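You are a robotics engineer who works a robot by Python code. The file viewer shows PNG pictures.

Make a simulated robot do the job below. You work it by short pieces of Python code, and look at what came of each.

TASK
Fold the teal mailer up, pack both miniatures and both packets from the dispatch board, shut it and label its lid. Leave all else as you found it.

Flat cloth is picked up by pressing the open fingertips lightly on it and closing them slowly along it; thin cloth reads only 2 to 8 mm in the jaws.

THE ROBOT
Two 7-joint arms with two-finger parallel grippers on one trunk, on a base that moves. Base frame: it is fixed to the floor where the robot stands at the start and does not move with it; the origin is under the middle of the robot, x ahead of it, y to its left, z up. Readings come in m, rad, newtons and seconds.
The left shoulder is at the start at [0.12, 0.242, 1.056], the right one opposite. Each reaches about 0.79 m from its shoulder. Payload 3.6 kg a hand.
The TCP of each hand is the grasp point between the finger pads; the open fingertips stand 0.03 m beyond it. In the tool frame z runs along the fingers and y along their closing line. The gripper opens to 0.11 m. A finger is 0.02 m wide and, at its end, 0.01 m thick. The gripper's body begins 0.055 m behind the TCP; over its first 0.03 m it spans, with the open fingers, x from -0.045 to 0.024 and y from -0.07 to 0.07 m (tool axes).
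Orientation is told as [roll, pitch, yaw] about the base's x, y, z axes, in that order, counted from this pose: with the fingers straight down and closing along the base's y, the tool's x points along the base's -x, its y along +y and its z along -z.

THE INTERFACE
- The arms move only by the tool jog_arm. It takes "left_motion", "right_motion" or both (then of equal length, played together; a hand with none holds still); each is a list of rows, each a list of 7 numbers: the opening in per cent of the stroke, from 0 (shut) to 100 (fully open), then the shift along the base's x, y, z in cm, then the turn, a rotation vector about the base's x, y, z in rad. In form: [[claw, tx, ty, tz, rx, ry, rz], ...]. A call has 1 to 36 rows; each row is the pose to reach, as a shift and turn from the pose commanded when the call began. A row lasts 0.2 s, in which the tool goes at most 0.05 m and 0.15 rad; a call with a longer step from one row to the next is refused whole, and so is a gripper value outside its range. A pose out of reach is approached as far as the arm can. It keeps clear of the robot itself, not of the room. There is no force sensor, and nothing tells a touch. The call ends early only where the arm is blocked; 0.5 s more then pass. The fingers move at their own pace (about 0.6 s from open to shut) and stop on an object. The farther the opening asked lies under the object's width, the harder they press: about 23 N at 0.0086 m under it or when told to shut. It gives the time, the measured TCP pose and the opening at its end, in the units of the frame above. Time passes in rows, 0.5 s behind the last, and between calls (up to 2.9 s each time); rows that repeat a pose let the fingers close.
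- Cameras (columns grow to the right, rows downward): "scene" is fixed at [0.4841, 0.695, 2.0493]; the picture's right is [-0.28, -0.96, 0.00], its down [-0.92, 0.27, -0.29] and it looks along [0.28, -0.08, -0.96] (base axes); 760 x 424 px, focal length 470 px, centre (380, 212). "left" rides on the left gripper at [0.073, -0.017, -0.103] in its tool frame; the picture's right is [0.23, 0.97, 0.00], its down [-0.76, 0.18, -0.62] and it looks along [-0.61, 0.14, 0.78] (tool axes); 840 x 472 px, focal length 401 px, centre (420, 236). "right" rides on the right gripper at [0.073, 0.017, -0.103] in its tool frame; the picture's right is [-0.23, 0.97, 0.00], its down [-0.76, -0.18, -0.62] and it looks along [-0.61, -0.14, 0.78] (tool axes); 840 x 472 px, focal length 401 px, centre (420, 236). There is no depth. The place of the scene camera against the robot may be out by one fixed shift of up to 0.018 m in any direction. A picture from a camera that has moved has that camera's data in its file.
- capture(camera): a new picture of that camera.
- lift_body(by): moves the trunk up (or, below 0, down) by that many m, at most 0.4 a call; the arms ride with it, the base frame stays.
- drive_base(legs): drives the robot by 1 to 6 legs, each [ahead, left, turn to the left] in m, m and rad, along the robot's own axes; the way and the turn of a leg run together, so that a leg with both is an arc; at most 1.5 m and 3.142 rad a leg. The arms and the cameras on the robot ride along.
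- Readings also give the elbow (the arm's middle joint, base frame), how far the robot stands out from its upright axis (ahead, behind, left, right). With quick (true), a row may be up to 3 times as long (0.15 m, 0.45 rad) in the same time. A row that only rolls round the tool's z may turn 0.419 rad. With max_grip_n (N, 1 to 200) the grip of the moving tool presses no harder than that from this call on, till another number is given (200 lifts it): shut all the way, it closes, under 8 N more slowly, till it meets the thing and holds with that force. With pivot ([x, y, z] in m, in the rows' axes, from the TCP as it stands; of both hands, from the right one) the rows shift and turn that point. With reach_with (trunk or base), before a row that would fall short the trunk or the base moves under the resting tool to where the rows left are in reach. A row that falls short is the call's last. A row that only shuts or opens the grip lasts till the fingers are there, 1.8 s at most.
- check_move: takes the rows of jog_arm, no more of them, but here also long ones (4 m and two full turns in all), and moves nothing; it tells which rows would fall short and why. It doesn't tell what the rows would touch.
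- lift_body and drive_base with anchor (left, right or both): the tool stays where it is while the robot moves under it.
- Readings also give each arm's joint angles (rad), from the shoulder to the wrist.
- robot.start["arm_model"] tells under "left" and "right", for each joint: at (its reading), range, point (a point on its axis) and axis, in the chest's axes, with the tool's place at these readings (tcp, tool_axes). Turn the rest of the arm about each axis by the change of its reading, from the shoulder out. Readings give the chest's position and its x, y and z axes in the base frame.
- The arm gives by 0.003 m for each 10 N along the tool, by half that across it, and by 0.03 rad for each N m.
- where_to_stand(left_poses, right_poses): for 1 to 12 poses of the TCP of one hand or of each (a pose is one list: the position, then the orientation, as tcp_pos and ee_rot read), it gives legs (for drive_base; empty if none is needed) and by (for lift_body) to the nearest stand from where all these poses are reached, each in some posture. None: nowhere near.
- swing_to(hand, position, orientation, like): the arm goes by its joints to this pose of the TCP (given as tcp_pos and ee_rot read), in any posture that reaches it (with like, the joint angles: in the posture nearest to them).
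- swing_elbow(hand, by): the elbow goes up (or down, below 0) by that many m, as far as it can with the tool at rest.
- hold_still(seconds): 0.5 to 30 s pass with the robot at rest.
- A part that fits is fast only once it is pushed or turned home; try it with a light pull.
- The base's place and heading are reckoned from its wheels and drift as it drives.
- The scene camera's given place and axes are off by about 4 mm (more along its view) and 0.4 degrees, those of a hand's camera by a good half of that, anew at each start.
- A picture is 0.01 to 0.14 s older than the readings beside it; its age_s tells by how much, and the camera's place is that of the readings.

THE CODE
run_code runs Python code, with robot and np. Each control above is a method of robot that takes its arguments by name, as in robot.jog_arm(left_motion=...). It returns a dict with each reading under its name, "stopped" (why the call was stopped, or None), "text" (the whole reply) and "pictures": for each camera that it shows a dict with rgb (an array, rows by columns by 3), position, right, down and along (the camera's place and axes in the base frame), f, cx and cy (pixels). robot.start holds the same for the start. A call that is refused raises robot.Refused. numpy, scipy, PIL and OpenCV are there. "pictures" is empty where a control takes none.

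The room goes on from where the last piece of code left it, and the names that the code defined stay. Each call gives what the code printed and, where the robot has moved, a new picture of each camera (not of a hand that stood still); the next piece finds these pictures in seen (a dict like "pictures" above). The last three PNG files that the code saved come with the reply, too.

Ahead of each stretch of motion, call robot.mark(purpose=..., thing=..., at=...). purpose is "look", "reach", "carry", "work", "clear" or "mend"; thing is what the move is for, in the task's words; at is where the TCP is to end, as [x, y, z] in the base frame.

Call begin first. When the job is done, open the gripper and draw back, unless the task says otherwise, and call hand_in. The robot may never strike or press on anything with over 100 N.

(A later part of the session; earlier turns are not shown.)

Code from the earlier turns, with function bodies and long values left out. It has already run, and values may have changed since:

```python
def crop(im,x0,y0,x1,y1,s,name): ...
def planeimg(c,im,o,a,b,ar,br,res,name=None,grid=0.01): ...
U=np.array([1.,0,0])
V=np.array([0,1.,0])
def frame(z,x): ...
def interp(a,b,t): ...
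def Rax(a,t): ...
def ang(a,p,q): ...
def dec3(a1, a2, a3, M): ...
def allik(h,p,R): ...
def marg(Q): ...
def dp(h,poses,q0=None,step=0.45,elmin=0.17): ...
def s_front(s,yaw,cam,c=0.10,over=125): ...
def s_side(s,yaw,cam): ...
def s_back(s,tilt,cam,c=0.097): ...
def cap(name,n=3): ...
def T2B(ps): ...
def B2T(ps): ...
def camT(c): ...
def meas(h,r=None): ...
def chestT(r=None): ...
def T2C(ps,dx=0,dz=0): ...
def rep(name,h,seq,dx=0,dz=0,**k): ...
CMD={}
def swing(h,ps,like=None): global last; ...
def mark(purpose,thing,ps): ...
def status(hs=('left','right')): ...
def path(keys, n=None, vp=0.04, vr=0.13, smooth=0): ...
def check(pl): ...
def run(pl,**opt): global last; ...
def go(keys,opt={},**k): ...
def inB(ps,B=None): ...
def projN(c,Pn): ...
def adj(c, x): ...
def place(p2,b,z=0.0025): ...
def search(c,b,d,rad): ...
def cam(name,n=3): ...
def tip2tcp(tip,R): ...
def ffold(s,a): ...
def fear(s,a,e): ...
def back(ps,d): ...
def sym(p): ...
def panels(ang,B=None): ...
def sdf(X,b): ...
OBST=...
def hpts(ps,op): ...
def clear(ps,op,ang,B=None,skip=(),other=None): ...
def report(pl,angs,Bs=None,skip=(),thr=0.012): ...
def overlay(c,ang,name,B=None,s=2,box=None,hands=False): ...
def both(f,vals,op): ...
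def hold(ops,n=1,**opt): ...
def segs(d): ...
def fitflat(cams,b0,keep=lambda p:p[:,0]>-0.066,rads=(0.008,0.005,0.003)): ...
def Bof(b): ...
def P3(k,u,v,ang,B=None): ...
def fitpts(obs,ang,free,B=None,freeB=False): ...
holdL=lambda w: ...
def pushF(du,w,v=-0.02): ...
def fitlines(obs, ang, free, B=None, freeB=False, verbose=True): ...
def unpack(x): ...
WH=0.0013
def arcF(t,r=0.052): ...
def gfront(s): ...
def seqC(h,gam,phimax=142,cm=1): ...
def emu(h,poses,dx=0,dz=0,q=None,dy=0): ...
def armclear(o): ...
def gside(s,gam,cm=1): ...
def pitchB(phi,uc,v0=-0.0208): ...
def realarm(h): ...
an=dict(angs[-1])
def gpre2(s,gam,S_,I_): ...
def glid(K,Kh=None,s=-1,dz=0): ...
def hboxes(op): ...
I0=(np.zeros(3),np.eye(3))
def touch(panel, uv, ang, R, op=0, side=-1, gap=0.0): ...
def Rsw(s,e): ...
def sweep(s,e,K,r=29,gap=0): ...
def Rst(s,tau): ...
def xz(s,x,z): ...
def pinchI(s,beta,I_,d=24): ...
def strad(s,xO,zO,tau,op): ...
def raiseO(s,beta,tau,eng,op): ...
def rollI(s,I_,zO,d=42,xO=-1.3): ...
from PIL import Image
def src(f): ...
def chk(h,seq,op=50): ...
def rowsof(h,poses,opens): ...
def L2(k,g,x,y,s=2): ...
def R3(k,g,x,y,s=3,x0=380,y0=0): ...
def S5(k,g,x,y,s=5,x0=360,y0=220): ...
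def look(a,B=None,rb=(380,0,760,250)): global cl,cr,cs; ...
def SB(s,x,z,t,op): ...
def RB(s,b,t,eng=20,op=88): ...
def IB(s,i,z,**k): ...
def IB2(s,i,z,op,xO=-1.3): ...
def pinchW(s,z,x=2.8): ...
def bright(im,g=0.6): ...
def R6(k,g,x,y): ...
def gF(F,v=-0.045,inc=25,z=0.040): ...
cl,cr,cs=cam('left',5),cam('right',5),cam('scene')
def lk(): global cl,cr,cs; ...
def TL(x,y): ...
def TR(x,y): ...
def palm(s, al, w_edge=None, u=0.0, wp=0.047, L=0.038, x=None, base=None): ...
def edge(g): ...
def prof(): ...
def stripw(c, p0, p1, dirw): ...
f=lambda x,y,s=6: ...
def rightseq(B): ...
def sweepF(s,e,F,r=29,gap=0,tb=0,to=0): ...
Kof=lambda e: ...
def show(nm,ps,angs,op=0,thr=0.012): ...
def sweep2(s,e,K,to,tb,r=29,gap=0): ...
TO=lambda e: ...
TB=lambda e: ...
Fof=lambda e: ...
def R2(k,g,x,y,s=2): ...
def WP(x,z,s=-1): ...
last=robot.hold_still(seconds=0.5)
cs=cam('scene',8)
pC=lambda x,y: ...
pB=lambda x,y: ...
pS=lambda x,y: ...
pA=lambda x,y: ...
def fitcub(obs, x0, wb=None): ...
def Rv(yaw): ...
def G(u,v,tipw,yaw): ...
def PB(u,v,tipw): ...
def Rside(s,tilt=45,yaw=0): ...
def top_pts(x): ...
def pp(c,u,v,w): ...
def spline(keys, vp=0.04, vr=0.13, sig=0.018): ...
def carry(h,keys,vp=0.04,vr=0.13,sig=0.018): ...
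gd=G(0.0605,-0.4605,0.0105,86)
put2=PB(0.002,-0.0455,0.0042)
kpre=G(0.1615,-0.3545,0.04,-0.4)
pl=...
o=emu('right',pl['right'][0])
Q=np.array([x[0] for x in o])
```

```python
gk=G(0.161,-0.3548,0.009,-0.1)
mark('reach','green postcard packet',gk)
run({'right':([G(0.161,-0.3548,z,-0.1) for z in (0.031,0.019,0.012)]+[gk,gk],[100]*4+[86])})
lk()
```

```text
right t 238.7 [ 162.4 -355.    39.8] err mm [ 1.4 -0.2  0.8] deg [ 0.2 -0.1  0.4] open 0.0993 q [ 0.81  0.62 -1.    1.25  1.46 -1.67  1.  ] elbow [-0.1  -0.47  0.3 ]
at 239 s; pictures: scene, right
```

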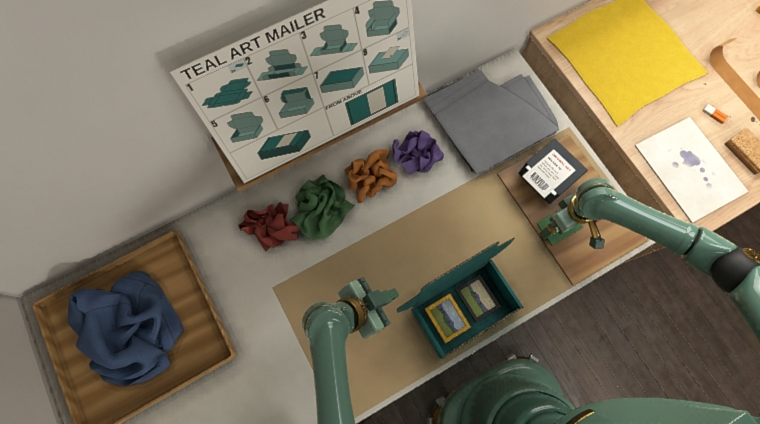

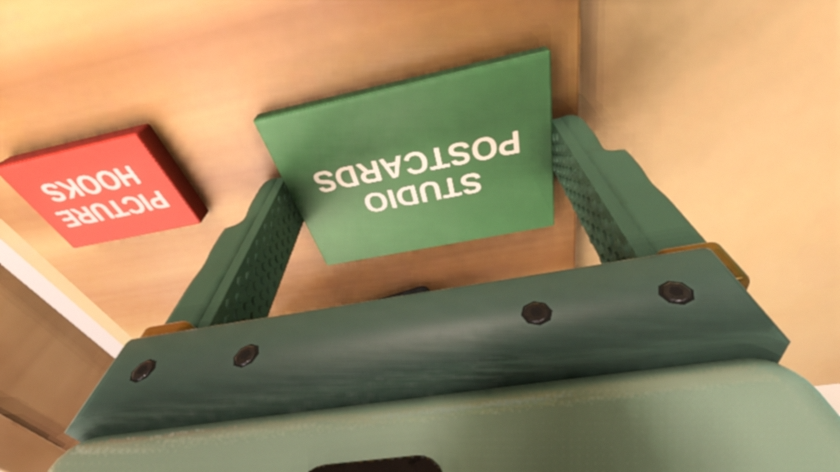

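```python
put3=PB(0.002,0,0.0138)
pl=carry('right',[(G(0.158,-0.353,0.04,-0.1),86),(G(0.108,-0.295,0.078,0),86),(G(0.096,-0.20,0.096,0.4),86),(PB(-0.004,-0.03,0.096),86),(PB(0.002,0,0.085),86),(PB(0.002,0,0.06),86)],vp=0.035)
report(pl,an,thr=0.025)
mark('carry','green postcard packet',put3)
run(pl)
lk()
```

```text
right 14 {'table': (25.0, 'tip+', 0), 'board': (4.0, 'tip+', 0), 'L': (23.1, 'block', 13)}
right t 242.0 [106.1 -19.9  89.9] err mm [ 1.6 -0.6 -0.1] deg [ 0.3 -0.2  0.3] open 0.0993 q [ 0.97 -0.04 -1.27  1.19  1.47 -1.92  1.72] elbow [-0.04 -0.27  0.3 ]
at 242 s; pictures: scene, right
```

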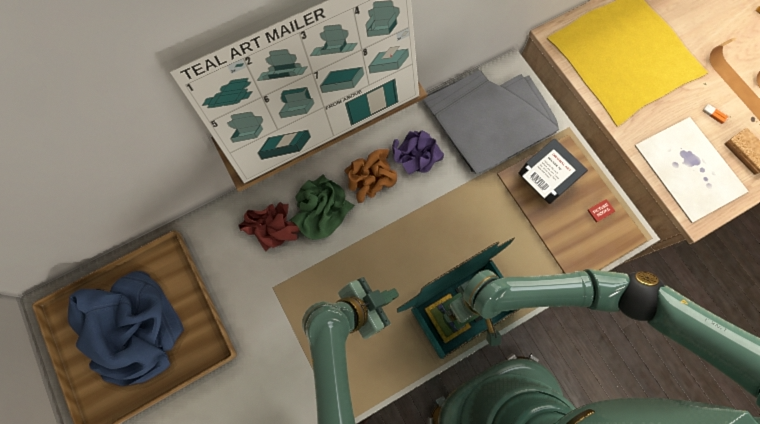

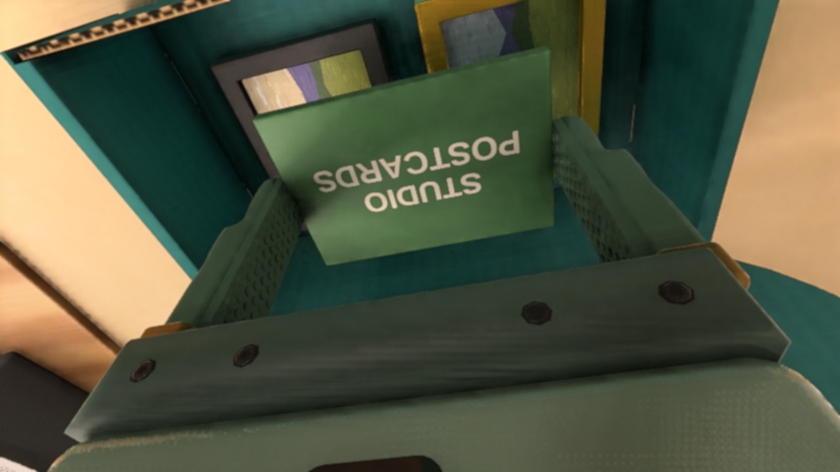

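```python
put3=PB(0.009,0,0.0138)
mark('carry','green postcard packet',put3)
run({'right':([PB(0.004,0,0.05),PB(0.007,0,0.035),PB(0.009,0,0.023),PB(0.009,0,0.016),put3,put3],[86]*5+[98])})
c1=cam('right');Image.fromarray(c1['rgb']).save('b.png')
hpre=G(0.1405,-0.4742,0.04,-0.2)
pl=carry('right',[(PB(0.006,0,0.07),98),(PB(-0.004,-0.03,0.096),98),(G(0.096,-0.20,0.096,0.4),85),(G(0.108,-0.33,0.085,0),72),(G(0.138,-0.455,0.06,-0.2),72),(hpre,72)],vp=0.04)
report(pl,an,thr=0.025)
o=emu('right',pl['right'][0]);Q=np.array([x[0] for x in o]);print('err',max(x[1] for x in o),'marg',marg(Q).min(),Q[-1].round(2),armclear(o))
if last['right_opening']>0.104:
    mark('reach','red picture-hook packet',hpre)
    run(pl)
lk()
planeimg(cr,cr['rgb'],[0,0,0.0185],-V,U,(0.38,0.56),(0.08,0.22),0.0002,'a.png',grid=0.01)
```

```text
right t 243.4 [112.2 -17.2  42.4] err mm [ 0.7  1.9 -1.4] deg [ 0.2 -0.1  0.2] open 0.1074 q [ 0.92 -0.09 -1.28  1.    1.34 -1.74  1.55] elbow [-0.05 -0.25  0.29]
right 15 {'L': (15.8, 'block', 0), 'T': (21.2, 'wrist', 0), 'board': (19.0, 'tip+', 14)}
err 5.145049939231896e-16 marg 0.3286814991482143 [ 0.81  0.88 -0.99  1.3   1.61 -1.62  0.8 ] {'racks': (0.44, 0), 'blue': (0.449, 0), 'disp': (0.157, 27), 'board': (0.203, 27), 'table': (0.217, 0)}
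right t 247.0 [ 141.5 -472.5   71.7] err mm [1.  1.7 1.7] deg [ 0.3 -0.2  0.1] open 0.0791 q [ 0.76  0.86 -0.89  1.3   1.58 -1.67  0.8 ] elbow [-0.14 -0.53  0.33]
at 247 s; pictures: scene, right, b.png, a.png
```

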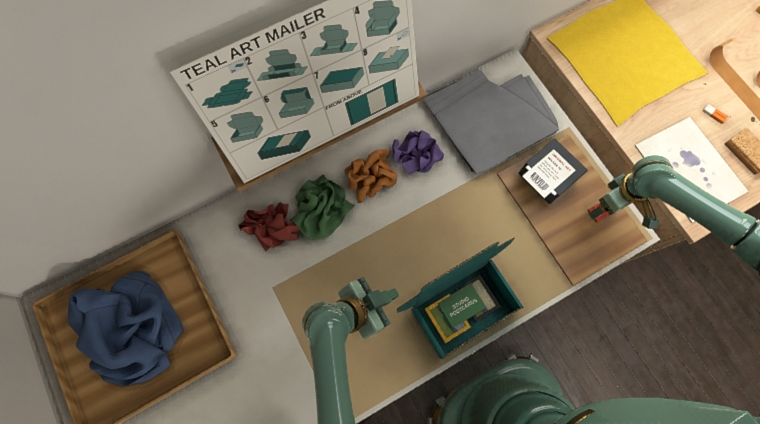

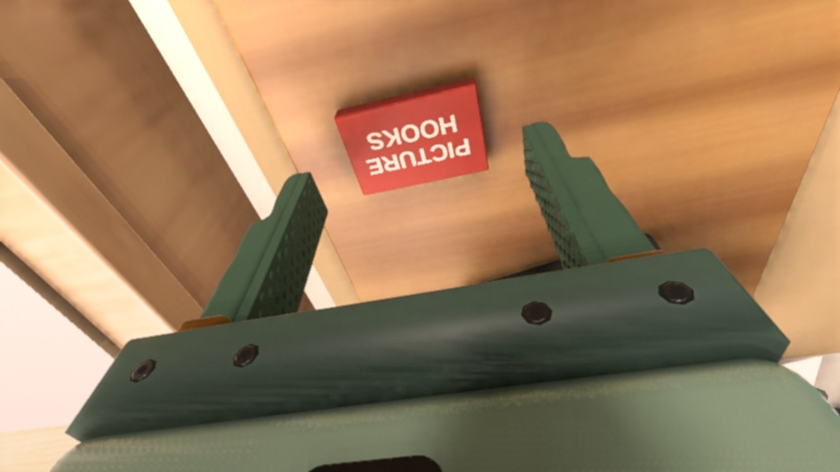

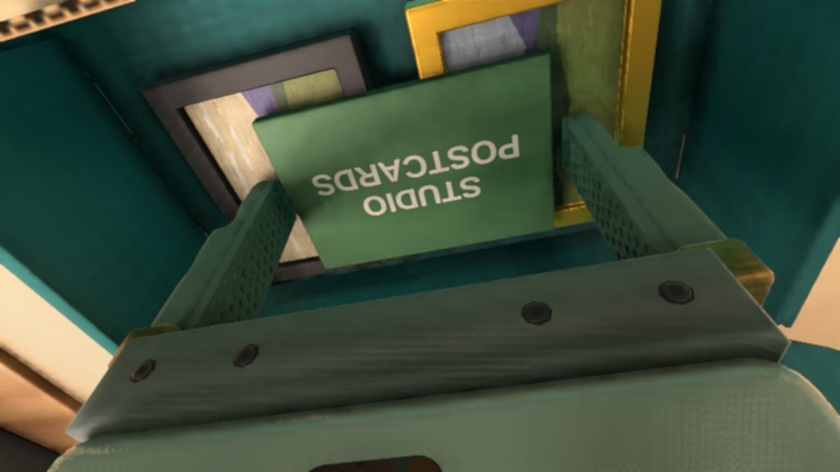

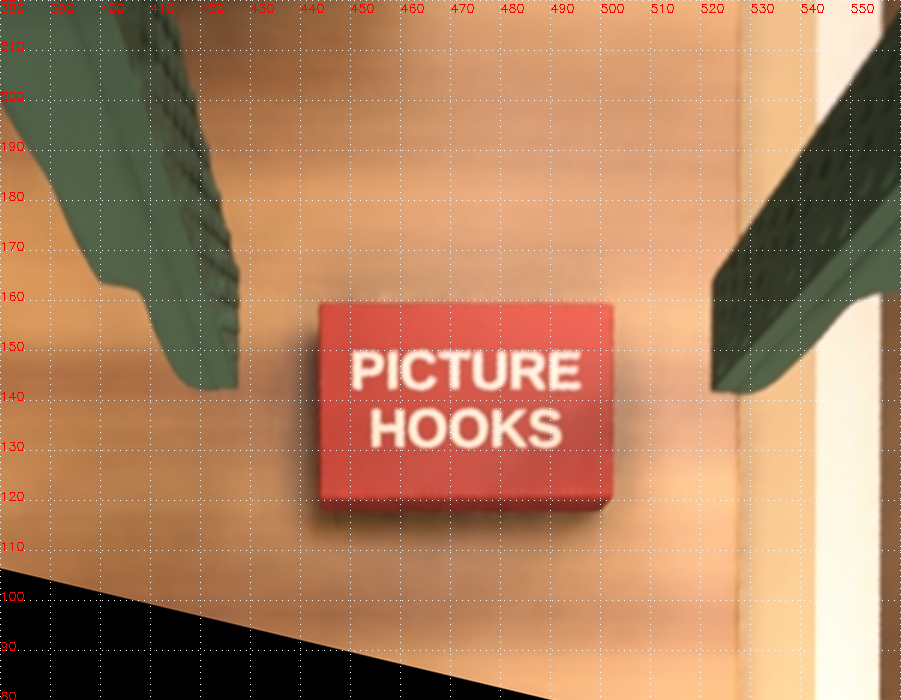

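```python
gh=G(0.1398,-0.474,0.0105,-0.1)
mark('reach','red picture-hook packet',gh)
run({'right':([G(0.1398,-0.474,z,-0.1) for z in (0.031,0.019,0.0125)]+[gh,gh],[72]*4+[48])})
put4=PB(0.007,0,0.0192)
pl=carry('right',[(G(0.138,-0.47,0.04,-0.1),48),(G(0.108,-0.34,0.082,0),48),(G(0.096,-0.20,0.096,0.4),48),(PB(-0.002,-0.03,0.096),48),(PB(0.005,0,0.085),48),(PB(0.006,0,0.06),48)],vp=0.04)
pl['right'][0].extend([PB(0.007,0,z) for z in (0.044,0.03,0.022)]+[put4,put4]);pl['right'][1].extend([48]*4+[63])
report(pl,an,thr=0.025)
if 0.056<last['right_opening']<0.062:
    mark('carry','red picture-hook packet',put4)
    run(pl)
lk()
```

```text
right t 249.1 [ 141.2 -474.2   39.9] err mm [ 1.4 -0.2 -0.6] deg [ 0.4 -0.1  0.4] open 0.059 q [ 0.73  0.81 -0.89  1.21  1.52 -1.59  0.72] elbow [-0.13 -0.52  0.31]
right 20 {'board': (7.7, 'tip+', 0), 'L': (16.0, 'block', 18), 'T': (21.7, 'wrist', 17), 'base': (17.0, 'tip+', 18), 'table': (19.2, 'tip+', 18)}
right t 253.4 [110.6 -19.7  51.4] err mm [ 1.1 -0.5  2.2] deg [ 0.  -0.2  0.2] open 0.0694 q [ 0.92 -0.08 -1.28  1.03  1.35 -1.78  1.57] elbow [-0.05 -0.25  0.29]
at 253 s; pictures: scene, right
```

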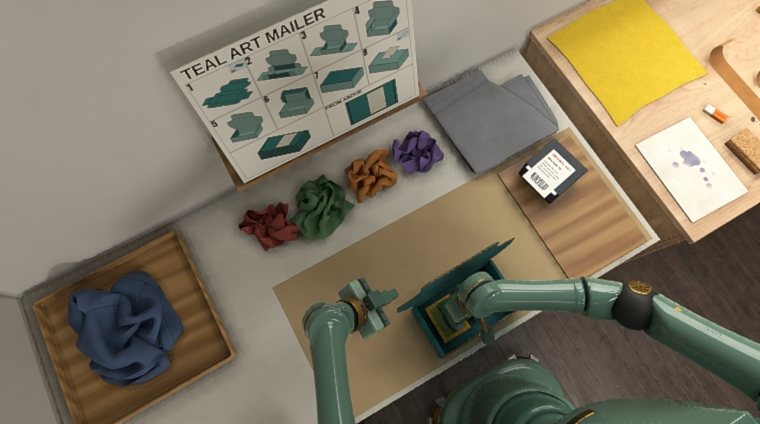

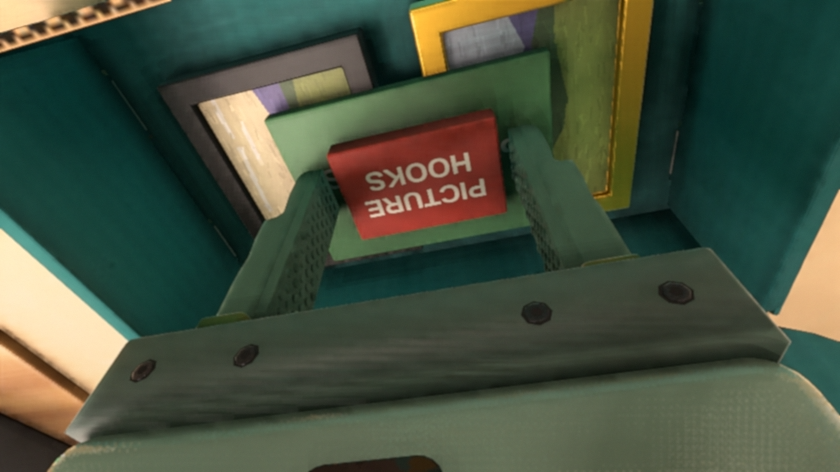

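```python
OBST['board']=np.array([[0.015,0.37],[-0.54,-0.29],[0,0.01]])
an.update(Dl=0,Dr=0)
def gT(T,ang=None,r=29,ov=19,B=None,dn=0):
    a=dict(ang or an);a['T']=T;P=panels(a,B)['T'];tip=P[0]+P[1]@np.array([0.2592+r/1000,-0.097+ov/1000,WH+dn/1000])
    return tip2tcp(tip,frame(P[1][:,1],P[1][:,0]))
def A(**k): a=dict(an);a.update(k);return a
r0=CMD['right'];tp=back(gT(0),0.032)
k1=PB(0.003,0,0.075)
k2=(np.array([0.075,-0.08,0.16]),interp(k1,tp,0.25)[1]);k3=(np.array([0.075,-0.17,0.205]),interp(k1,tp,0.6)[1]);k4=(np.array([0.13,-0.205,0.223]),interp(k1,tp,0.92)[1]);k5=back(tp,0.025)
pl=carry('right',[(k1,63),(k2,45),(k3,32),(k4,32),(k5,32),(tp,32)],vp=0.04)
report(pl,an,thr=0.03)
Ts=[0,20,40,60,80,100,120,135]
seq=pl['right'][0]+[gT(t) for t in Ts]+[gT(t) for t in (110,80)]
o=emu('right',seq);Q=np.array([x[0] for x in o]);print('err',max(x[1] for x in o),'marg',marg(Q).min(),armclear(o));print(Q[::4].round(2))
show('fold',[gT(t) for t in Ts],[A(T=t) for t in Ts],5,0.015)
check(pl)
```

```text
right 20 {'L': (18.4, 'block', 0), 'T': (20.8, 'tip+', 19)}
err 6.022137193899927e-16 marg 0.14197778920748894 {'racks': (0.441, 0), 'blue': (0.452, 0), 'disp': (0.071, 73), 'board': (0.128, 73), 'table': (0.138, 73)}
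[[ 0.94 -0.07 -1.27  1.09  1.4  -1.85  1.64]
 [ 0.98  0.05 -1.21  1.31  1.63 -1.99  1.83]
 [ 0.97  0.2  -1.13  1.46  1.84 -1.97  1.95]
 [ 0.93  0.34 -1.06  1.54  2.01 -1.9   1.99]
 [ 0.88  0.46 -0.97  1.56  2.17 -1.83  1.98]
 [ 0.82  0.57 -0.89  1.56  2.33 -1.75  1.97]
 [ 0.75  0.62 -0.81  1.51  2.48 -1.7   1.96]
 [ 0.7   0.61 -0.73  1.4   2.61 -1.66  1.97]
 [ 0.64  0.59 -0.64  1.32  2.7  -1.62  2.01]
 [ 0.71  0.41 -0.58  1.07  2.7  -1.59  2.04]
 [ 0.69  0.31 -0.55  1.1   2.56 -1.52  1.98]
 [ 0.63  0.27 -0.45  1.15  2.48 -1.56  1.76]
 [ 0.58  0.24 -0.37  1.18  2.42 -1.61  1.53]
 [ 0.55  0.2  -0.29  1.2   2.37 -1.67  1.28]
 [ 0.52  0.16 -0.22  1.2   2.33 -1.73  1.03]
 [ 0.5   0.12 -0.16  1.19  2.3  -1.79  0.76]
 [ 0.5   0.08 -0.11  1.16  2.27 -1.84  0.49]
 [ 0.51  0.05 -0.06  1.11  2.24 -1.89  0.2 ]
 [ 0.53  0.02 -0.01  1.06  2.22 -1.93 -0.08]
 [ 0.52  0.04 -0.05  1.09  2.24 -1.9   0.08]
 [ 0.5   0.08 -0.11  1.14  2.27 -1.84  0.37]
 [ 0.51  0.12 -0.17  1.18  2.3  -1.78  0.67]]
fold [ 182. -126.  223.] {'T': (1.6, 'tip+'), 'Dr': (8.5, 'block')}
fold [ 172. -126.  221.] {'T': (1.6, 'tip+'), 'Dr': (7.5, 'block')}
fold [ 163. -126.  217.] {'T': (1.6, 'tip+'), 'Dr': (6.0, 'block')}
fold [ 156. -126.  210.] {'T': (1.6, 'tip+'), 'Dr': (6.3, 'block')}
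fold [ 153. -127.  200.] {'T': (1.6, 'tip+'), 'Dr': (7.6, 'block')}
fold [ 152. -127.  190.] {'T': (1.6, 'tip+'), 'Dr': (6.0, 'body')}
fold [ 155. -126.  181.] {'L': (9.0, 'fin-'), 'T': (1.7, 'tip+'), 'Dr': (3.5, 'brk-')}
fold [ 159. -126.  174.] {'L': (3.7, 'tip-'), 'T': (1.6, 'tip+'), 'Dr': (-2.0, 'brk-')}
every row is in reach
at 253 s; pictures: scene
```

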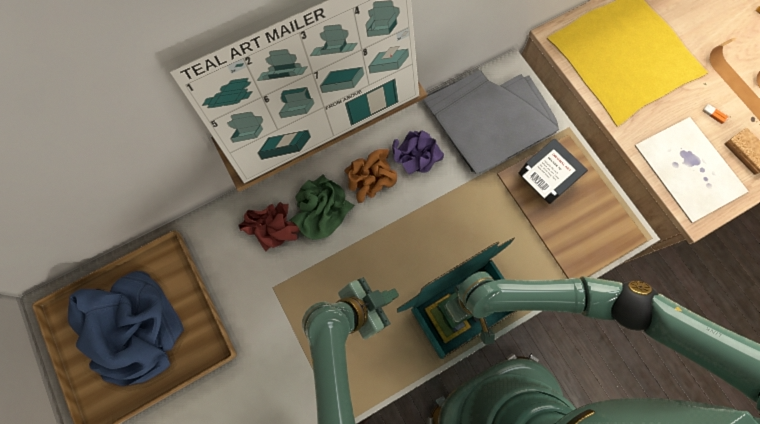

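```python
mark('reach','tuck flap of the mailer lid',gT(0))
run(pl)
look(an,rb=None)
```

```text
right t 257.9 [ 183.8 -157.5  221.8] err mm [ 1.   0.5 -0.9] deg [-0.1 -0.1  0.1] open 0.0357 q [ 0.68  0.32 -0.46  1.07  2.57 -1.64  2.1 ] elbow [-0.1  -0.4   0.25]
at 258 s; pictures: scene, right, a.png, b.png, c.png
```

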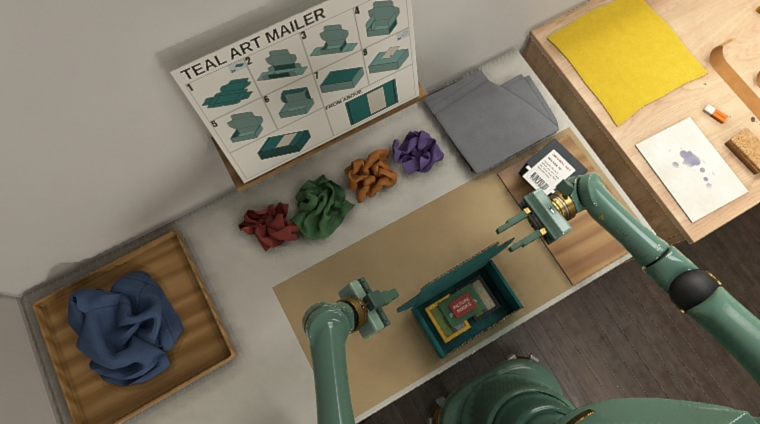

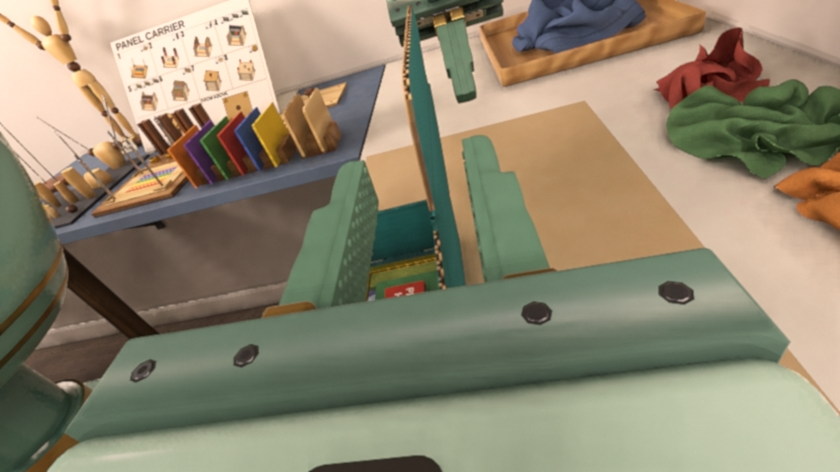

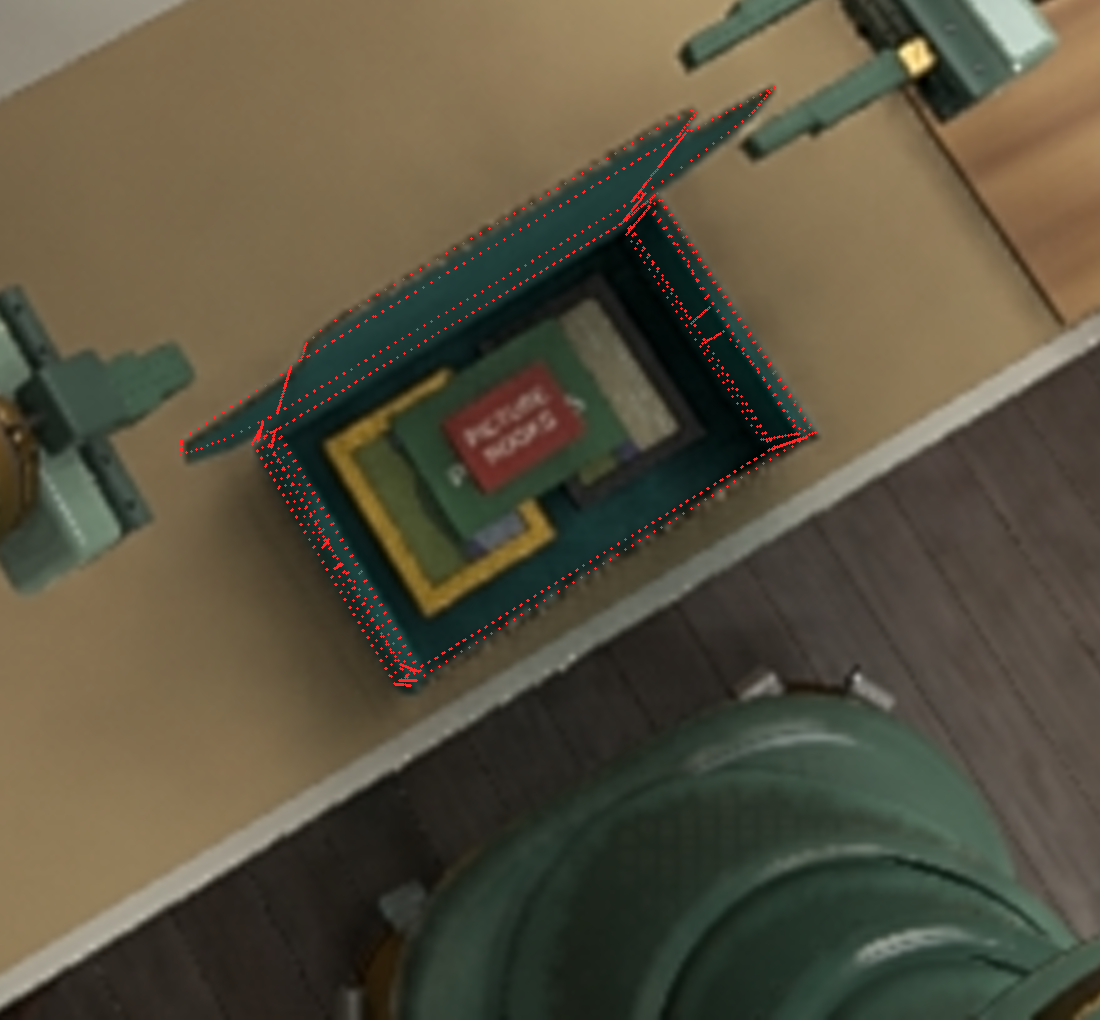

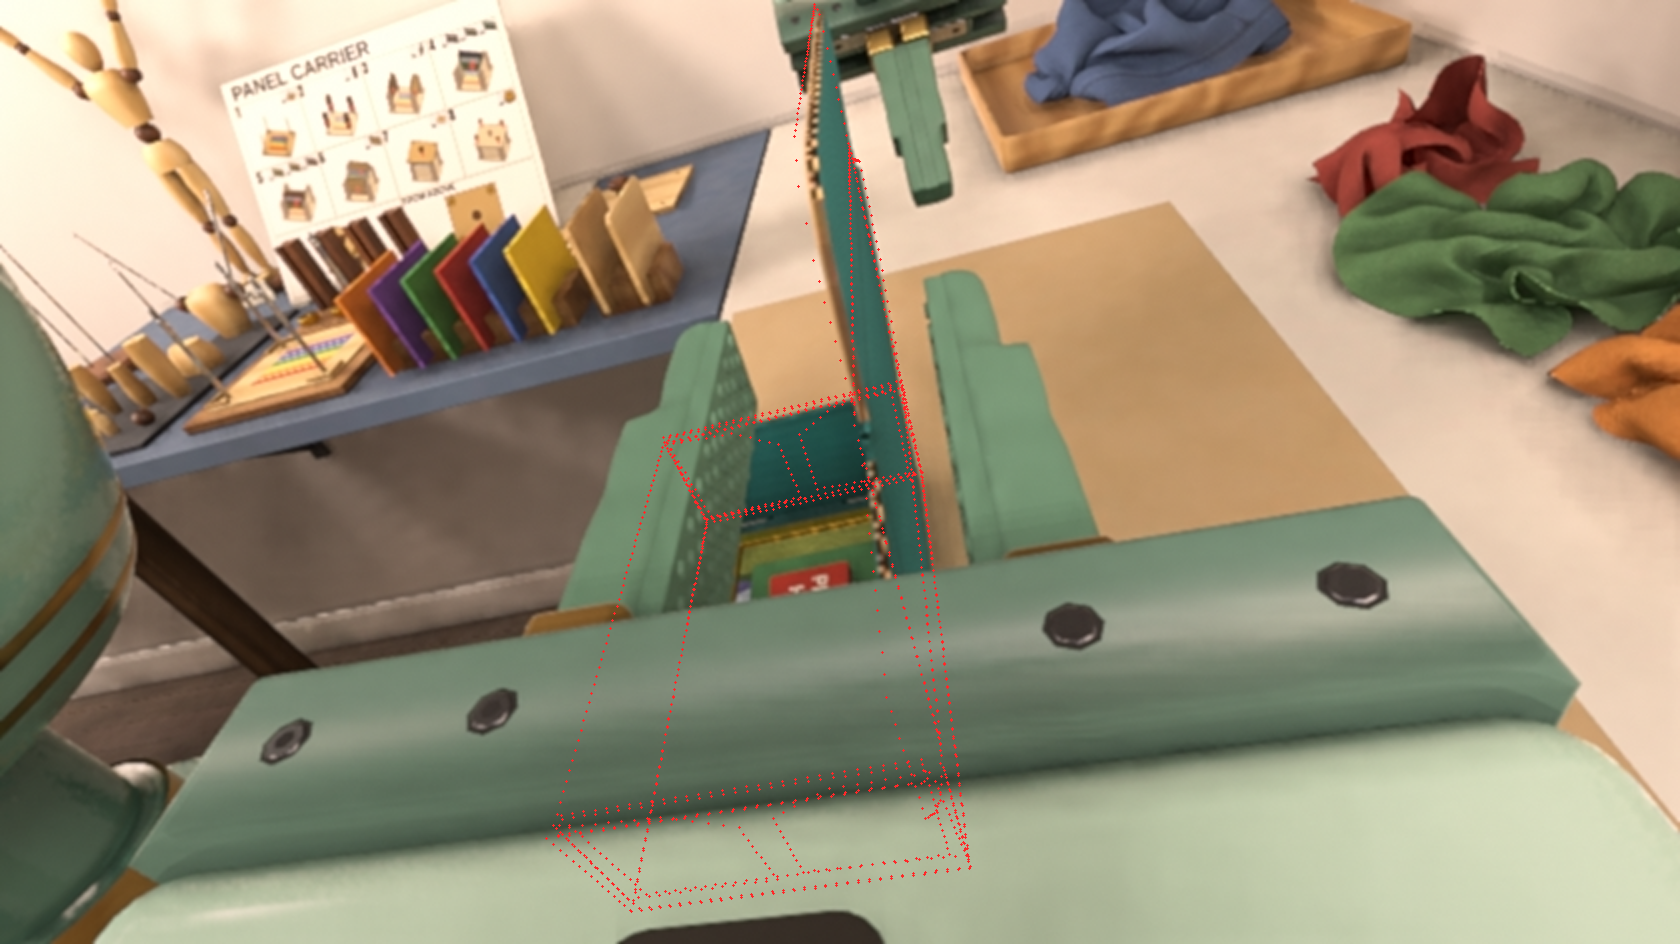

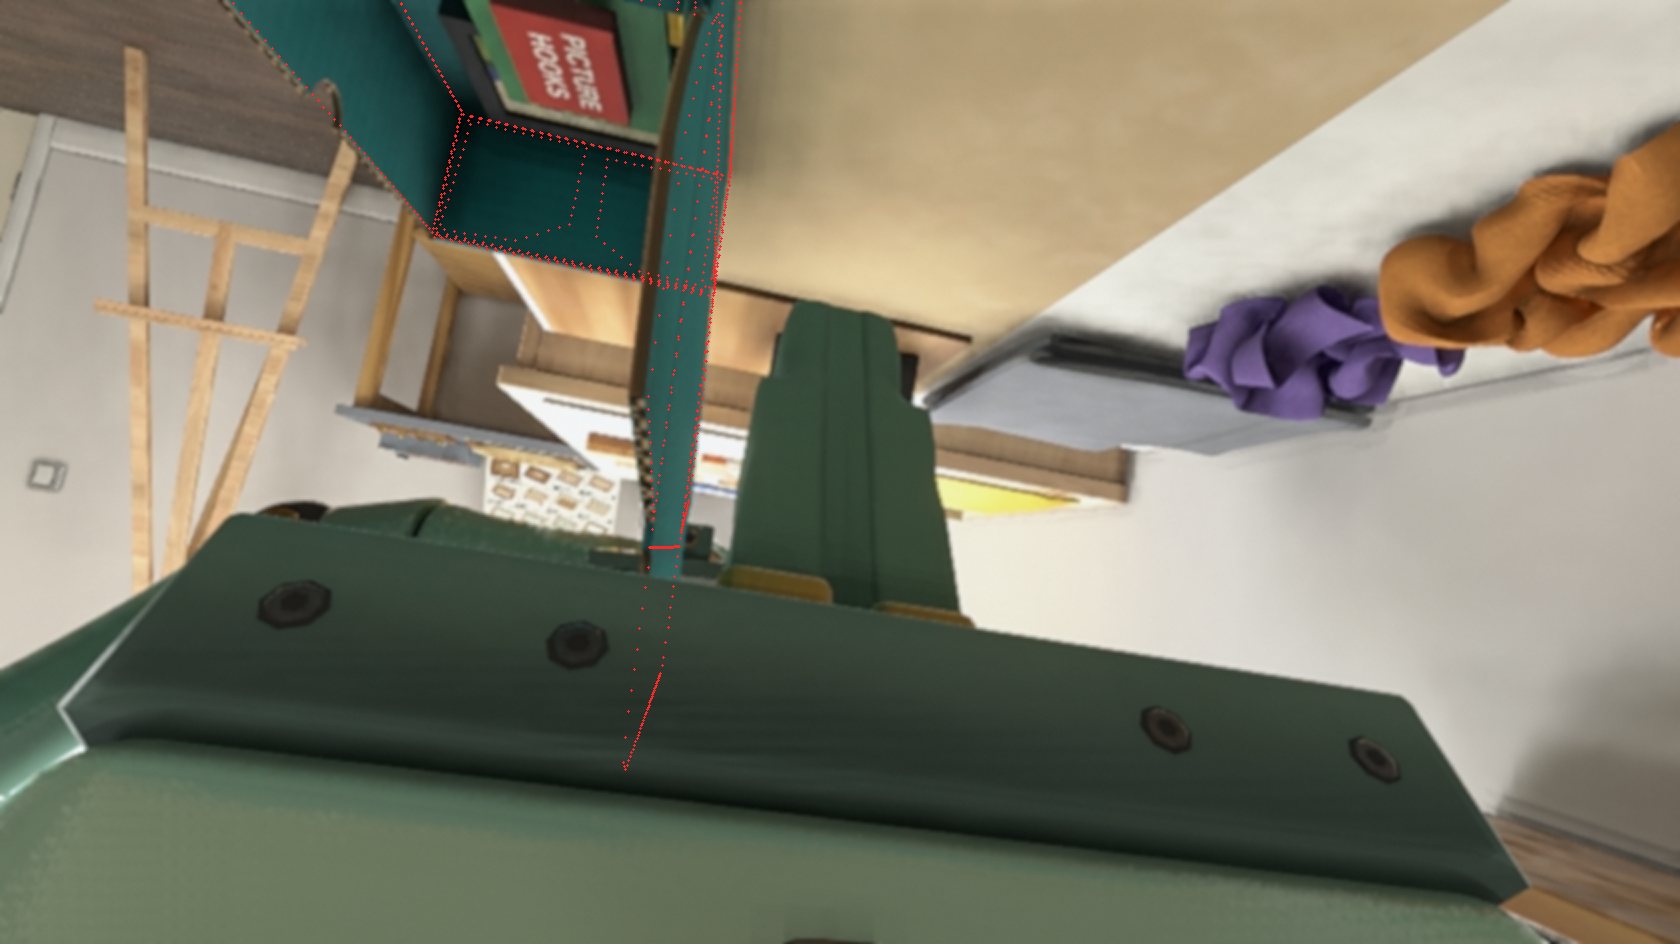

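```python
def RsideB(s,tilt):
    t=np.radians(tilt)
    return Rside(1,tilt) if s>0 else frame([0,np.cos(t),-np.sin(t)],-U)
def fpush(s,D,ang,tilt,a=93,B=None,gap=0.0,d0=43,d1=52):
    # closed fingertips on the outer face of a lid flap (box axes -> table)
    k='Dl' if s>0 else 'Dr';aa=dict(ang);aa[k]=D;P=panels(aa,I0)[k];R=RsideB(s,tilt)
    d=d0+(d1-d0)*min(D,90)/90;n=-P[1][:,2]
    up=np.array([0,-s*np.sin(np.radians(tilt)),np.cos(np.radians(tilt))])
    C=P[0]+P[1]@np.array([0.1297+a/1000,s*(0.102+d/1000),WH])+n*(0.0012+gap)
    cor=up*(0.01 if s>0 else 0.007)-U*0.01
    tip=C-cor
    if D>90: tip=tip+n*(0.015 if s>0 else 0.02)*np.sin(np.radians(D-90))
    return inB(tip2tcp(tip,R),B)
def fpush2(s,D,ang,tilt,B=None,a=93,d=42):
    # the same touch while the lid turns: the middle of the fingertips' edge stays on one point of the flap
    k='Dl' if s>0 else 'Dr';aa=dict(ang);aa[k]=D;P=panels(aa,I0)[k];R=RsideB(s,tilt);n=-P[1][:,2]
    up=np.array([0,-s*np.sin(np.radians(tilt)),np.cos(np.radians(tilt))])
    C=P[0]+P[1]@np.array([0.1297+a/1000,s*(0.102+d/1000),WH])+n*0.0012
    return inB(tip2tcp(C-up*(0.01 if s>0 else 0.007)+n*abs(n@U)*(0.005 if s>0 else 0.01),R),B)
Tk=np.r_[4,np.linspace(12,122,9),127,127]
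Dk=np.r_[0,0,np.linspace(8,80,8),85,86]
tl=np.r_[48,np.linspace(50,55,11)]
Lp=[fpush(1,d,an,t,gap=0.008 if i==0 else 0) for i,(d,t) in enumerate(zip(Dk,tl))]
Rp=[gT(t,ov=18,dn=-0.0005) for t in Tk]
angs=[A(T=t,Dl=d) for t,d in zip(Tk,Dk)]
pl={'left':(Lp,[0]*12),'right':(Rp,[5]*12)}
report(pl,angs,thr=0.02)
for p,a in zip(Lp,angs):
    c=clear(p,0,a);print((p[0]*1000).round(),round(c['Dl'][0]*1000,1),c['Dl'][1],end=' | ')
print((CMD['left'][0]*1000).round())
o=emu('left',[CMD['left']]+Lp+[fpush2(1,94,A(L=l),55) for l in (0,20,40,60)]);Q=np.array([x[0] for x in o]);print('err',max(x[1] for x in o),'marg',marg(Q).min(),armclear(o),Q[-1].round(2))
print((fpush(1,94,an,55)[0]*1000).round(1),(fpush2(1,94,an,55)[0]*1000).round(1))
```

```text
left 12 {'Dl': (-0.5, 'tip-', 1), 'T': (14.4, 'tip+', 11)}
right 12 {'L': (6.6, 'tip-', 10), 'T': (1.7, 'tip+', 9), 'Dr': (0.3, 'brk-', 10)}
[194. 155. 172.] 7.5 tip- | [186. 154. 174.] -0.5 tip- | [180. 154. 174.] 0.2 tip- | [172. 153. 175.] 0.1 tip- | [164. 151. 176.] 0.4 tip- | [156. 147. 176.] 1.2 tip- | [149. 142. 177.] 1.3 tip- | [143. 135. 177.] 0.6 tip- | [138. 128. 178.] 0.1 tip- | [135. 119. 178.] 0.3 tip- | [134. 114. 179.] 0.2 tip- | [134. 113. 179.] 0.2 tip- | [206. 146. 171.]
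err 5.840511403536889e-16 marg 0.5572917087531617 {'racks': (0.157, 19), 'blue': (0.255, 19), 'disp': (0.537, 19), 'board': (0.525, 19), 'table': (0.218, 19)} [ 0.74  0.89 -1.14  1.77  1.8  -1.15 -0.62]
[133.2 107.2 178.8] [133.2 107.2 178.3]
at 258 s; pictures: none, as the robot has not moved
```

```python
g0=gT(0,ov=18)
mark('reach','tuck flap of the mailer lid',g0)
run({'right':([back(g0,0.02),back(g0,0.006),g0,g0],[32,32,32,5])})
n=18;w=np.ones(n);w[0]=0.5;w[-1]=0.5;f=np.cumsum(w)/w.sum()
Tk=126*f;Dk=np.clip((f-0.15)/0.85,0,1)*86;gp=np.clip(1-f/0.15,0,1);tl=45+10*f
Lp=[fpush(1,d,an,t) for d,t in zip(Dk,tl)]
Lp=[interp(p,CMD['left'],g) if g>0 else p for p,g in zip(Lp,gp)]
Rp=[gT(t,ov=18,dn=-0.0005) for t in Tk]
mark('work','tuck flap and left flap of the mailer lid',Rp[-1])
run({'left':(Lp,[0]*n),'right':(Rp,[5]*n)})
an.update(T=120,Dl=86)
look(an,rb=None)
```

```text
right t 259.4 [ 184.8 -126.   221.9] err mm [ 2.5  1.  -0.8] deg [-0.1 -0.3  0. ] open 0.0048 q [ 0.68  0.27 -0.48  1.08  2.51 -1.58  2.09] elbow [-0.09 -0.38  0.25]
left t 263.5 [132.  111.6 180.8] err mm [-1.8 -1.8  2. ] deg [-0.1 -0.   0.1] open 0.0 q [ 0.99  0.85 -1.14  1.65  2.04 -1.35 -0.57] elbow [-0.1   0.39  0.36]
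right t 263.5 [ 157.  -127.8  180.8] err mm [ 0.5 -0.4  2.9] deg [ 0.5 -0.4 -0.2] open 0.0062 q [ 0.51  0.04 -0.04  1.1   2.25 -1.91  0.01] elbow [-0.13 -0.32  0.21]
at 263 s; pictures: scene, right, left, a.png, b.png, c.png
```

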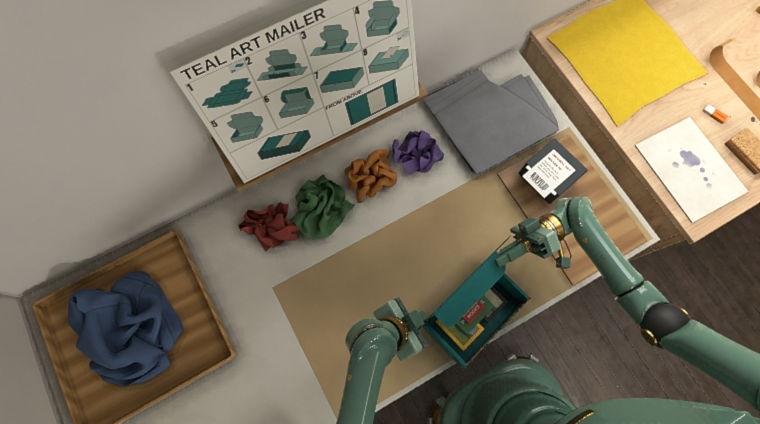

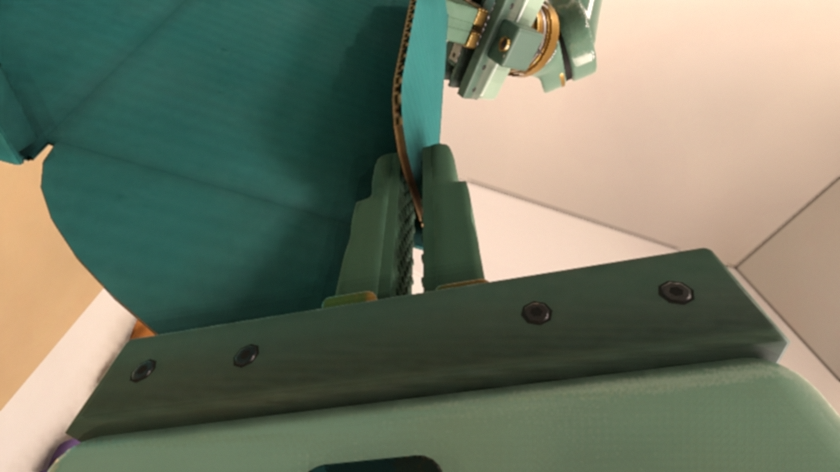

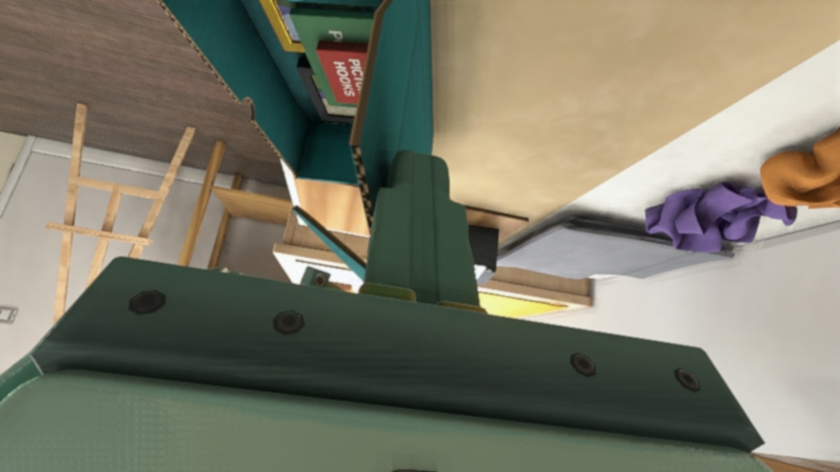

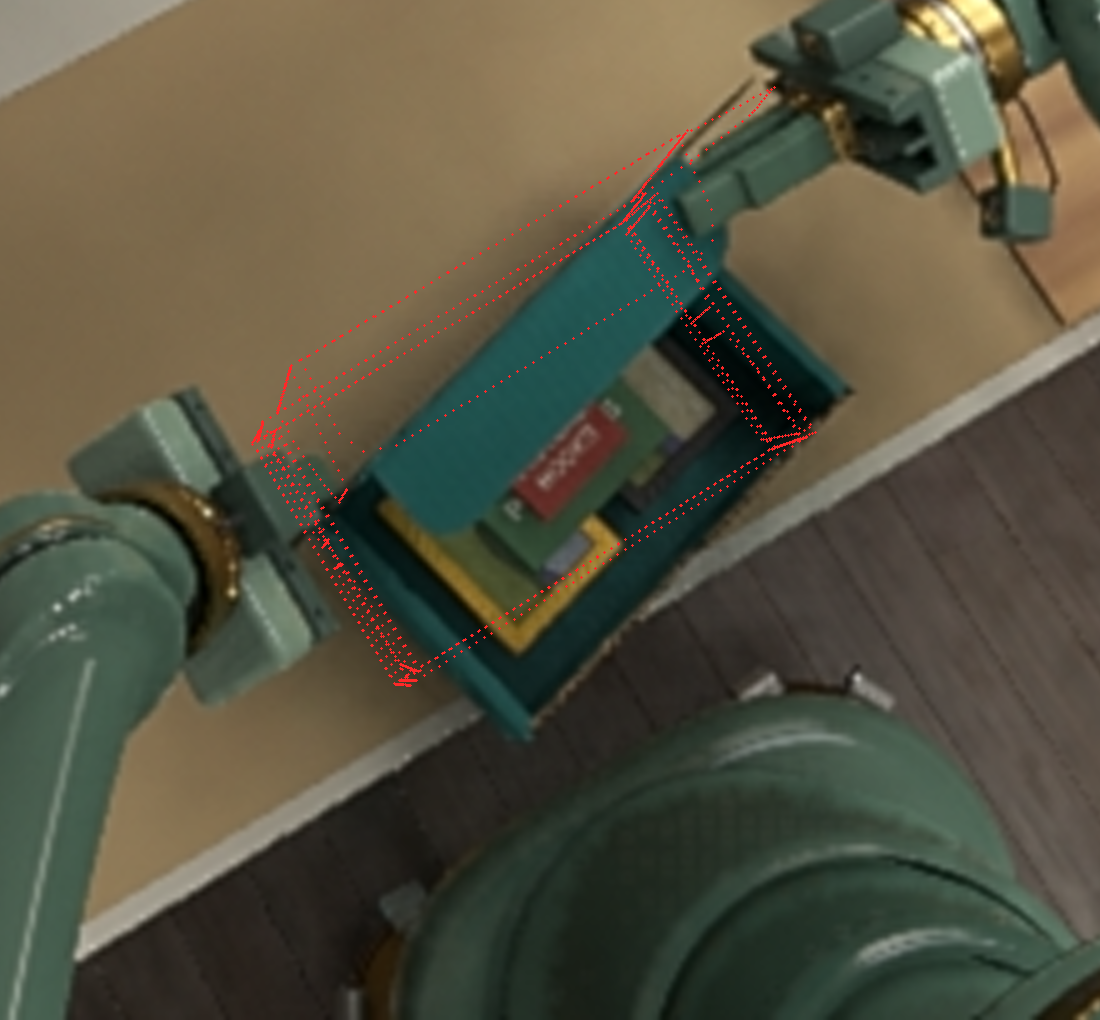

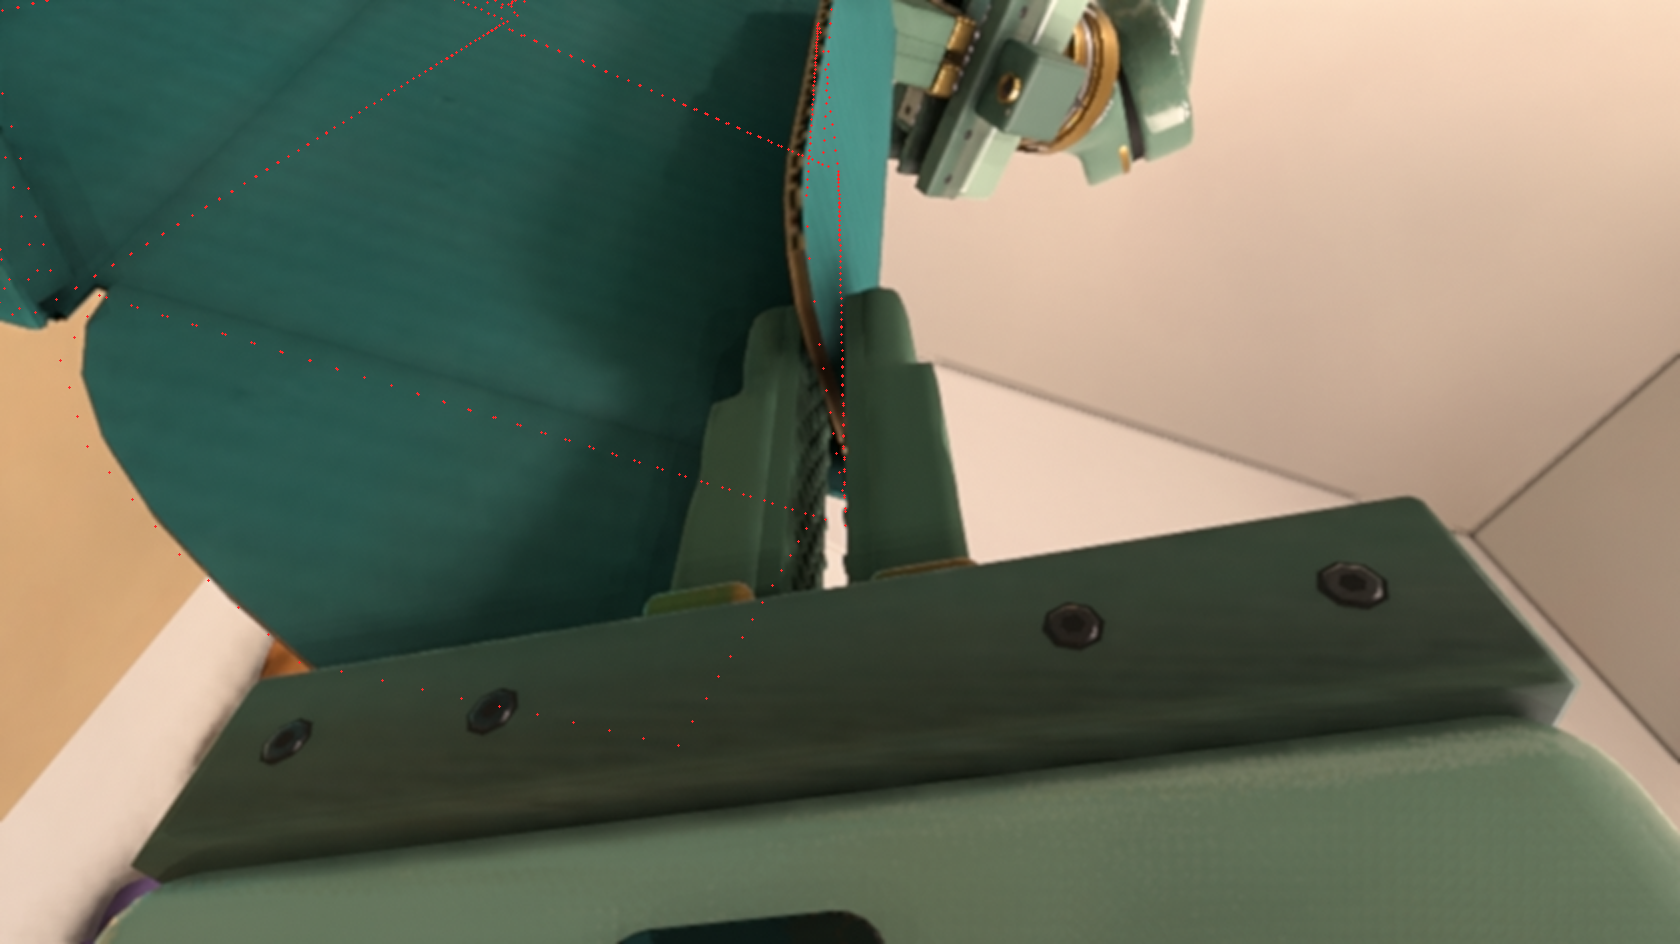

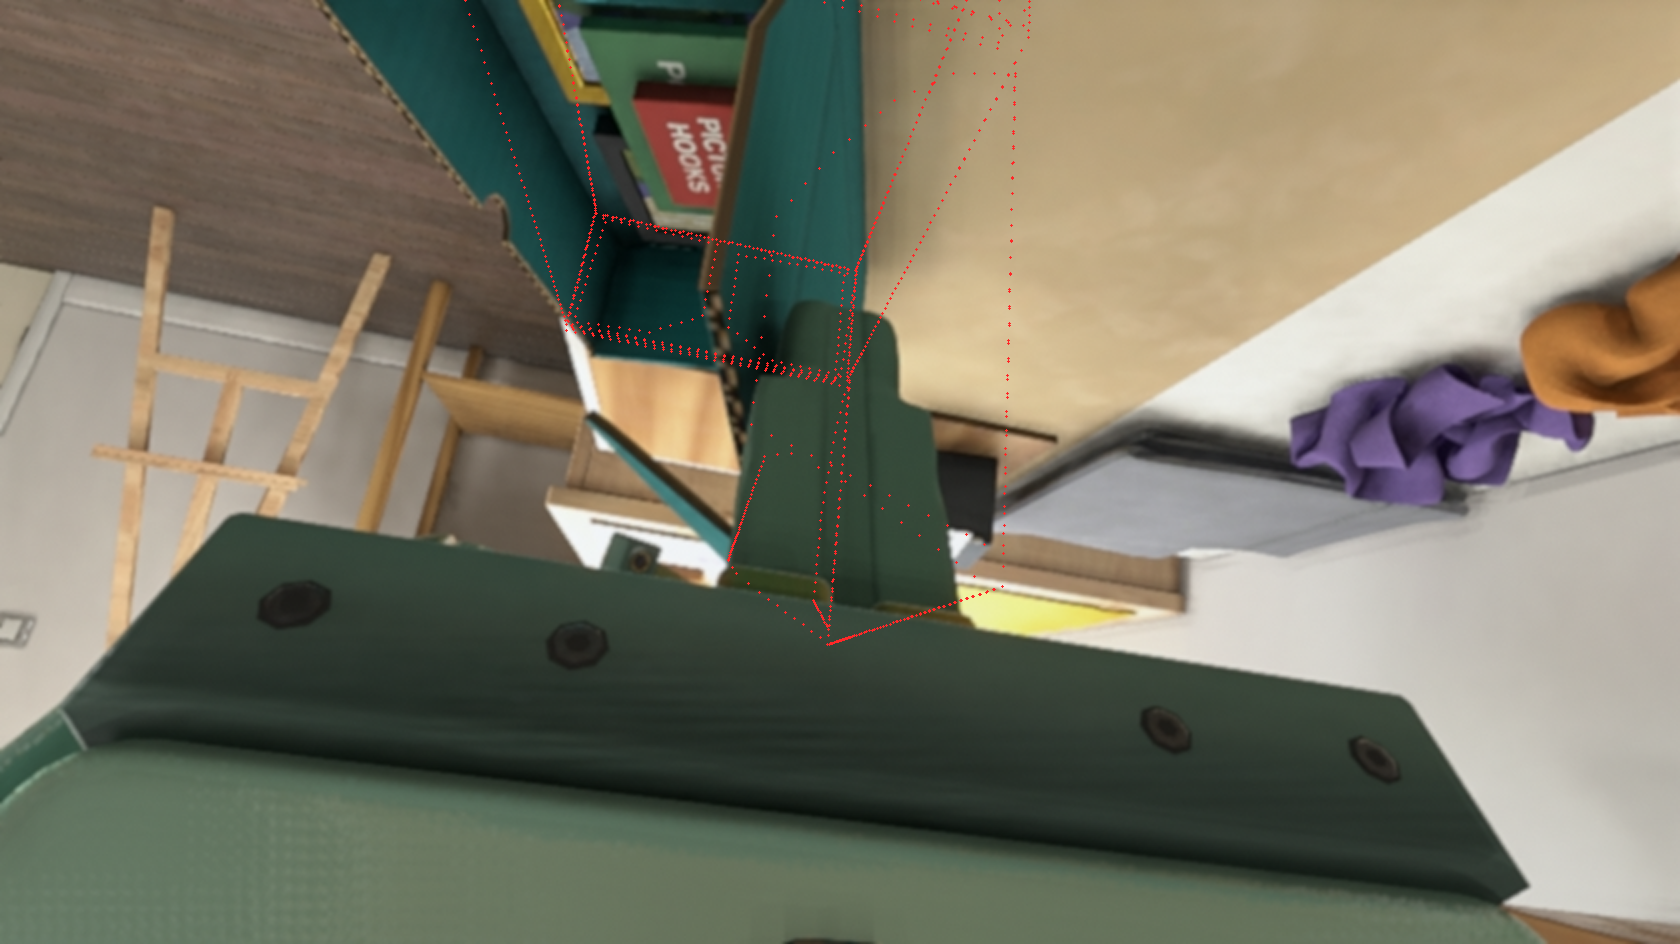

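```python
cs=cam('scene',8)
crop(bright(cs['rgb'],0.75),410,220,550,380,8,'a.png')
crop(bright(cl['rgb'],0.7),140,0,500,300,4,'b.png')
crop(bright(cr['rgb'],0.7),0,0,480,340,3,'c.png')
print(cs['position'],cl['position'],cr['position'])
```

```text
[0.105 0.219 1.2  ] [0.116 0.235 0.223] [ 0.083 -0.236  0.155]
at 263 s; pictures: a.png, b.png, c.png
```

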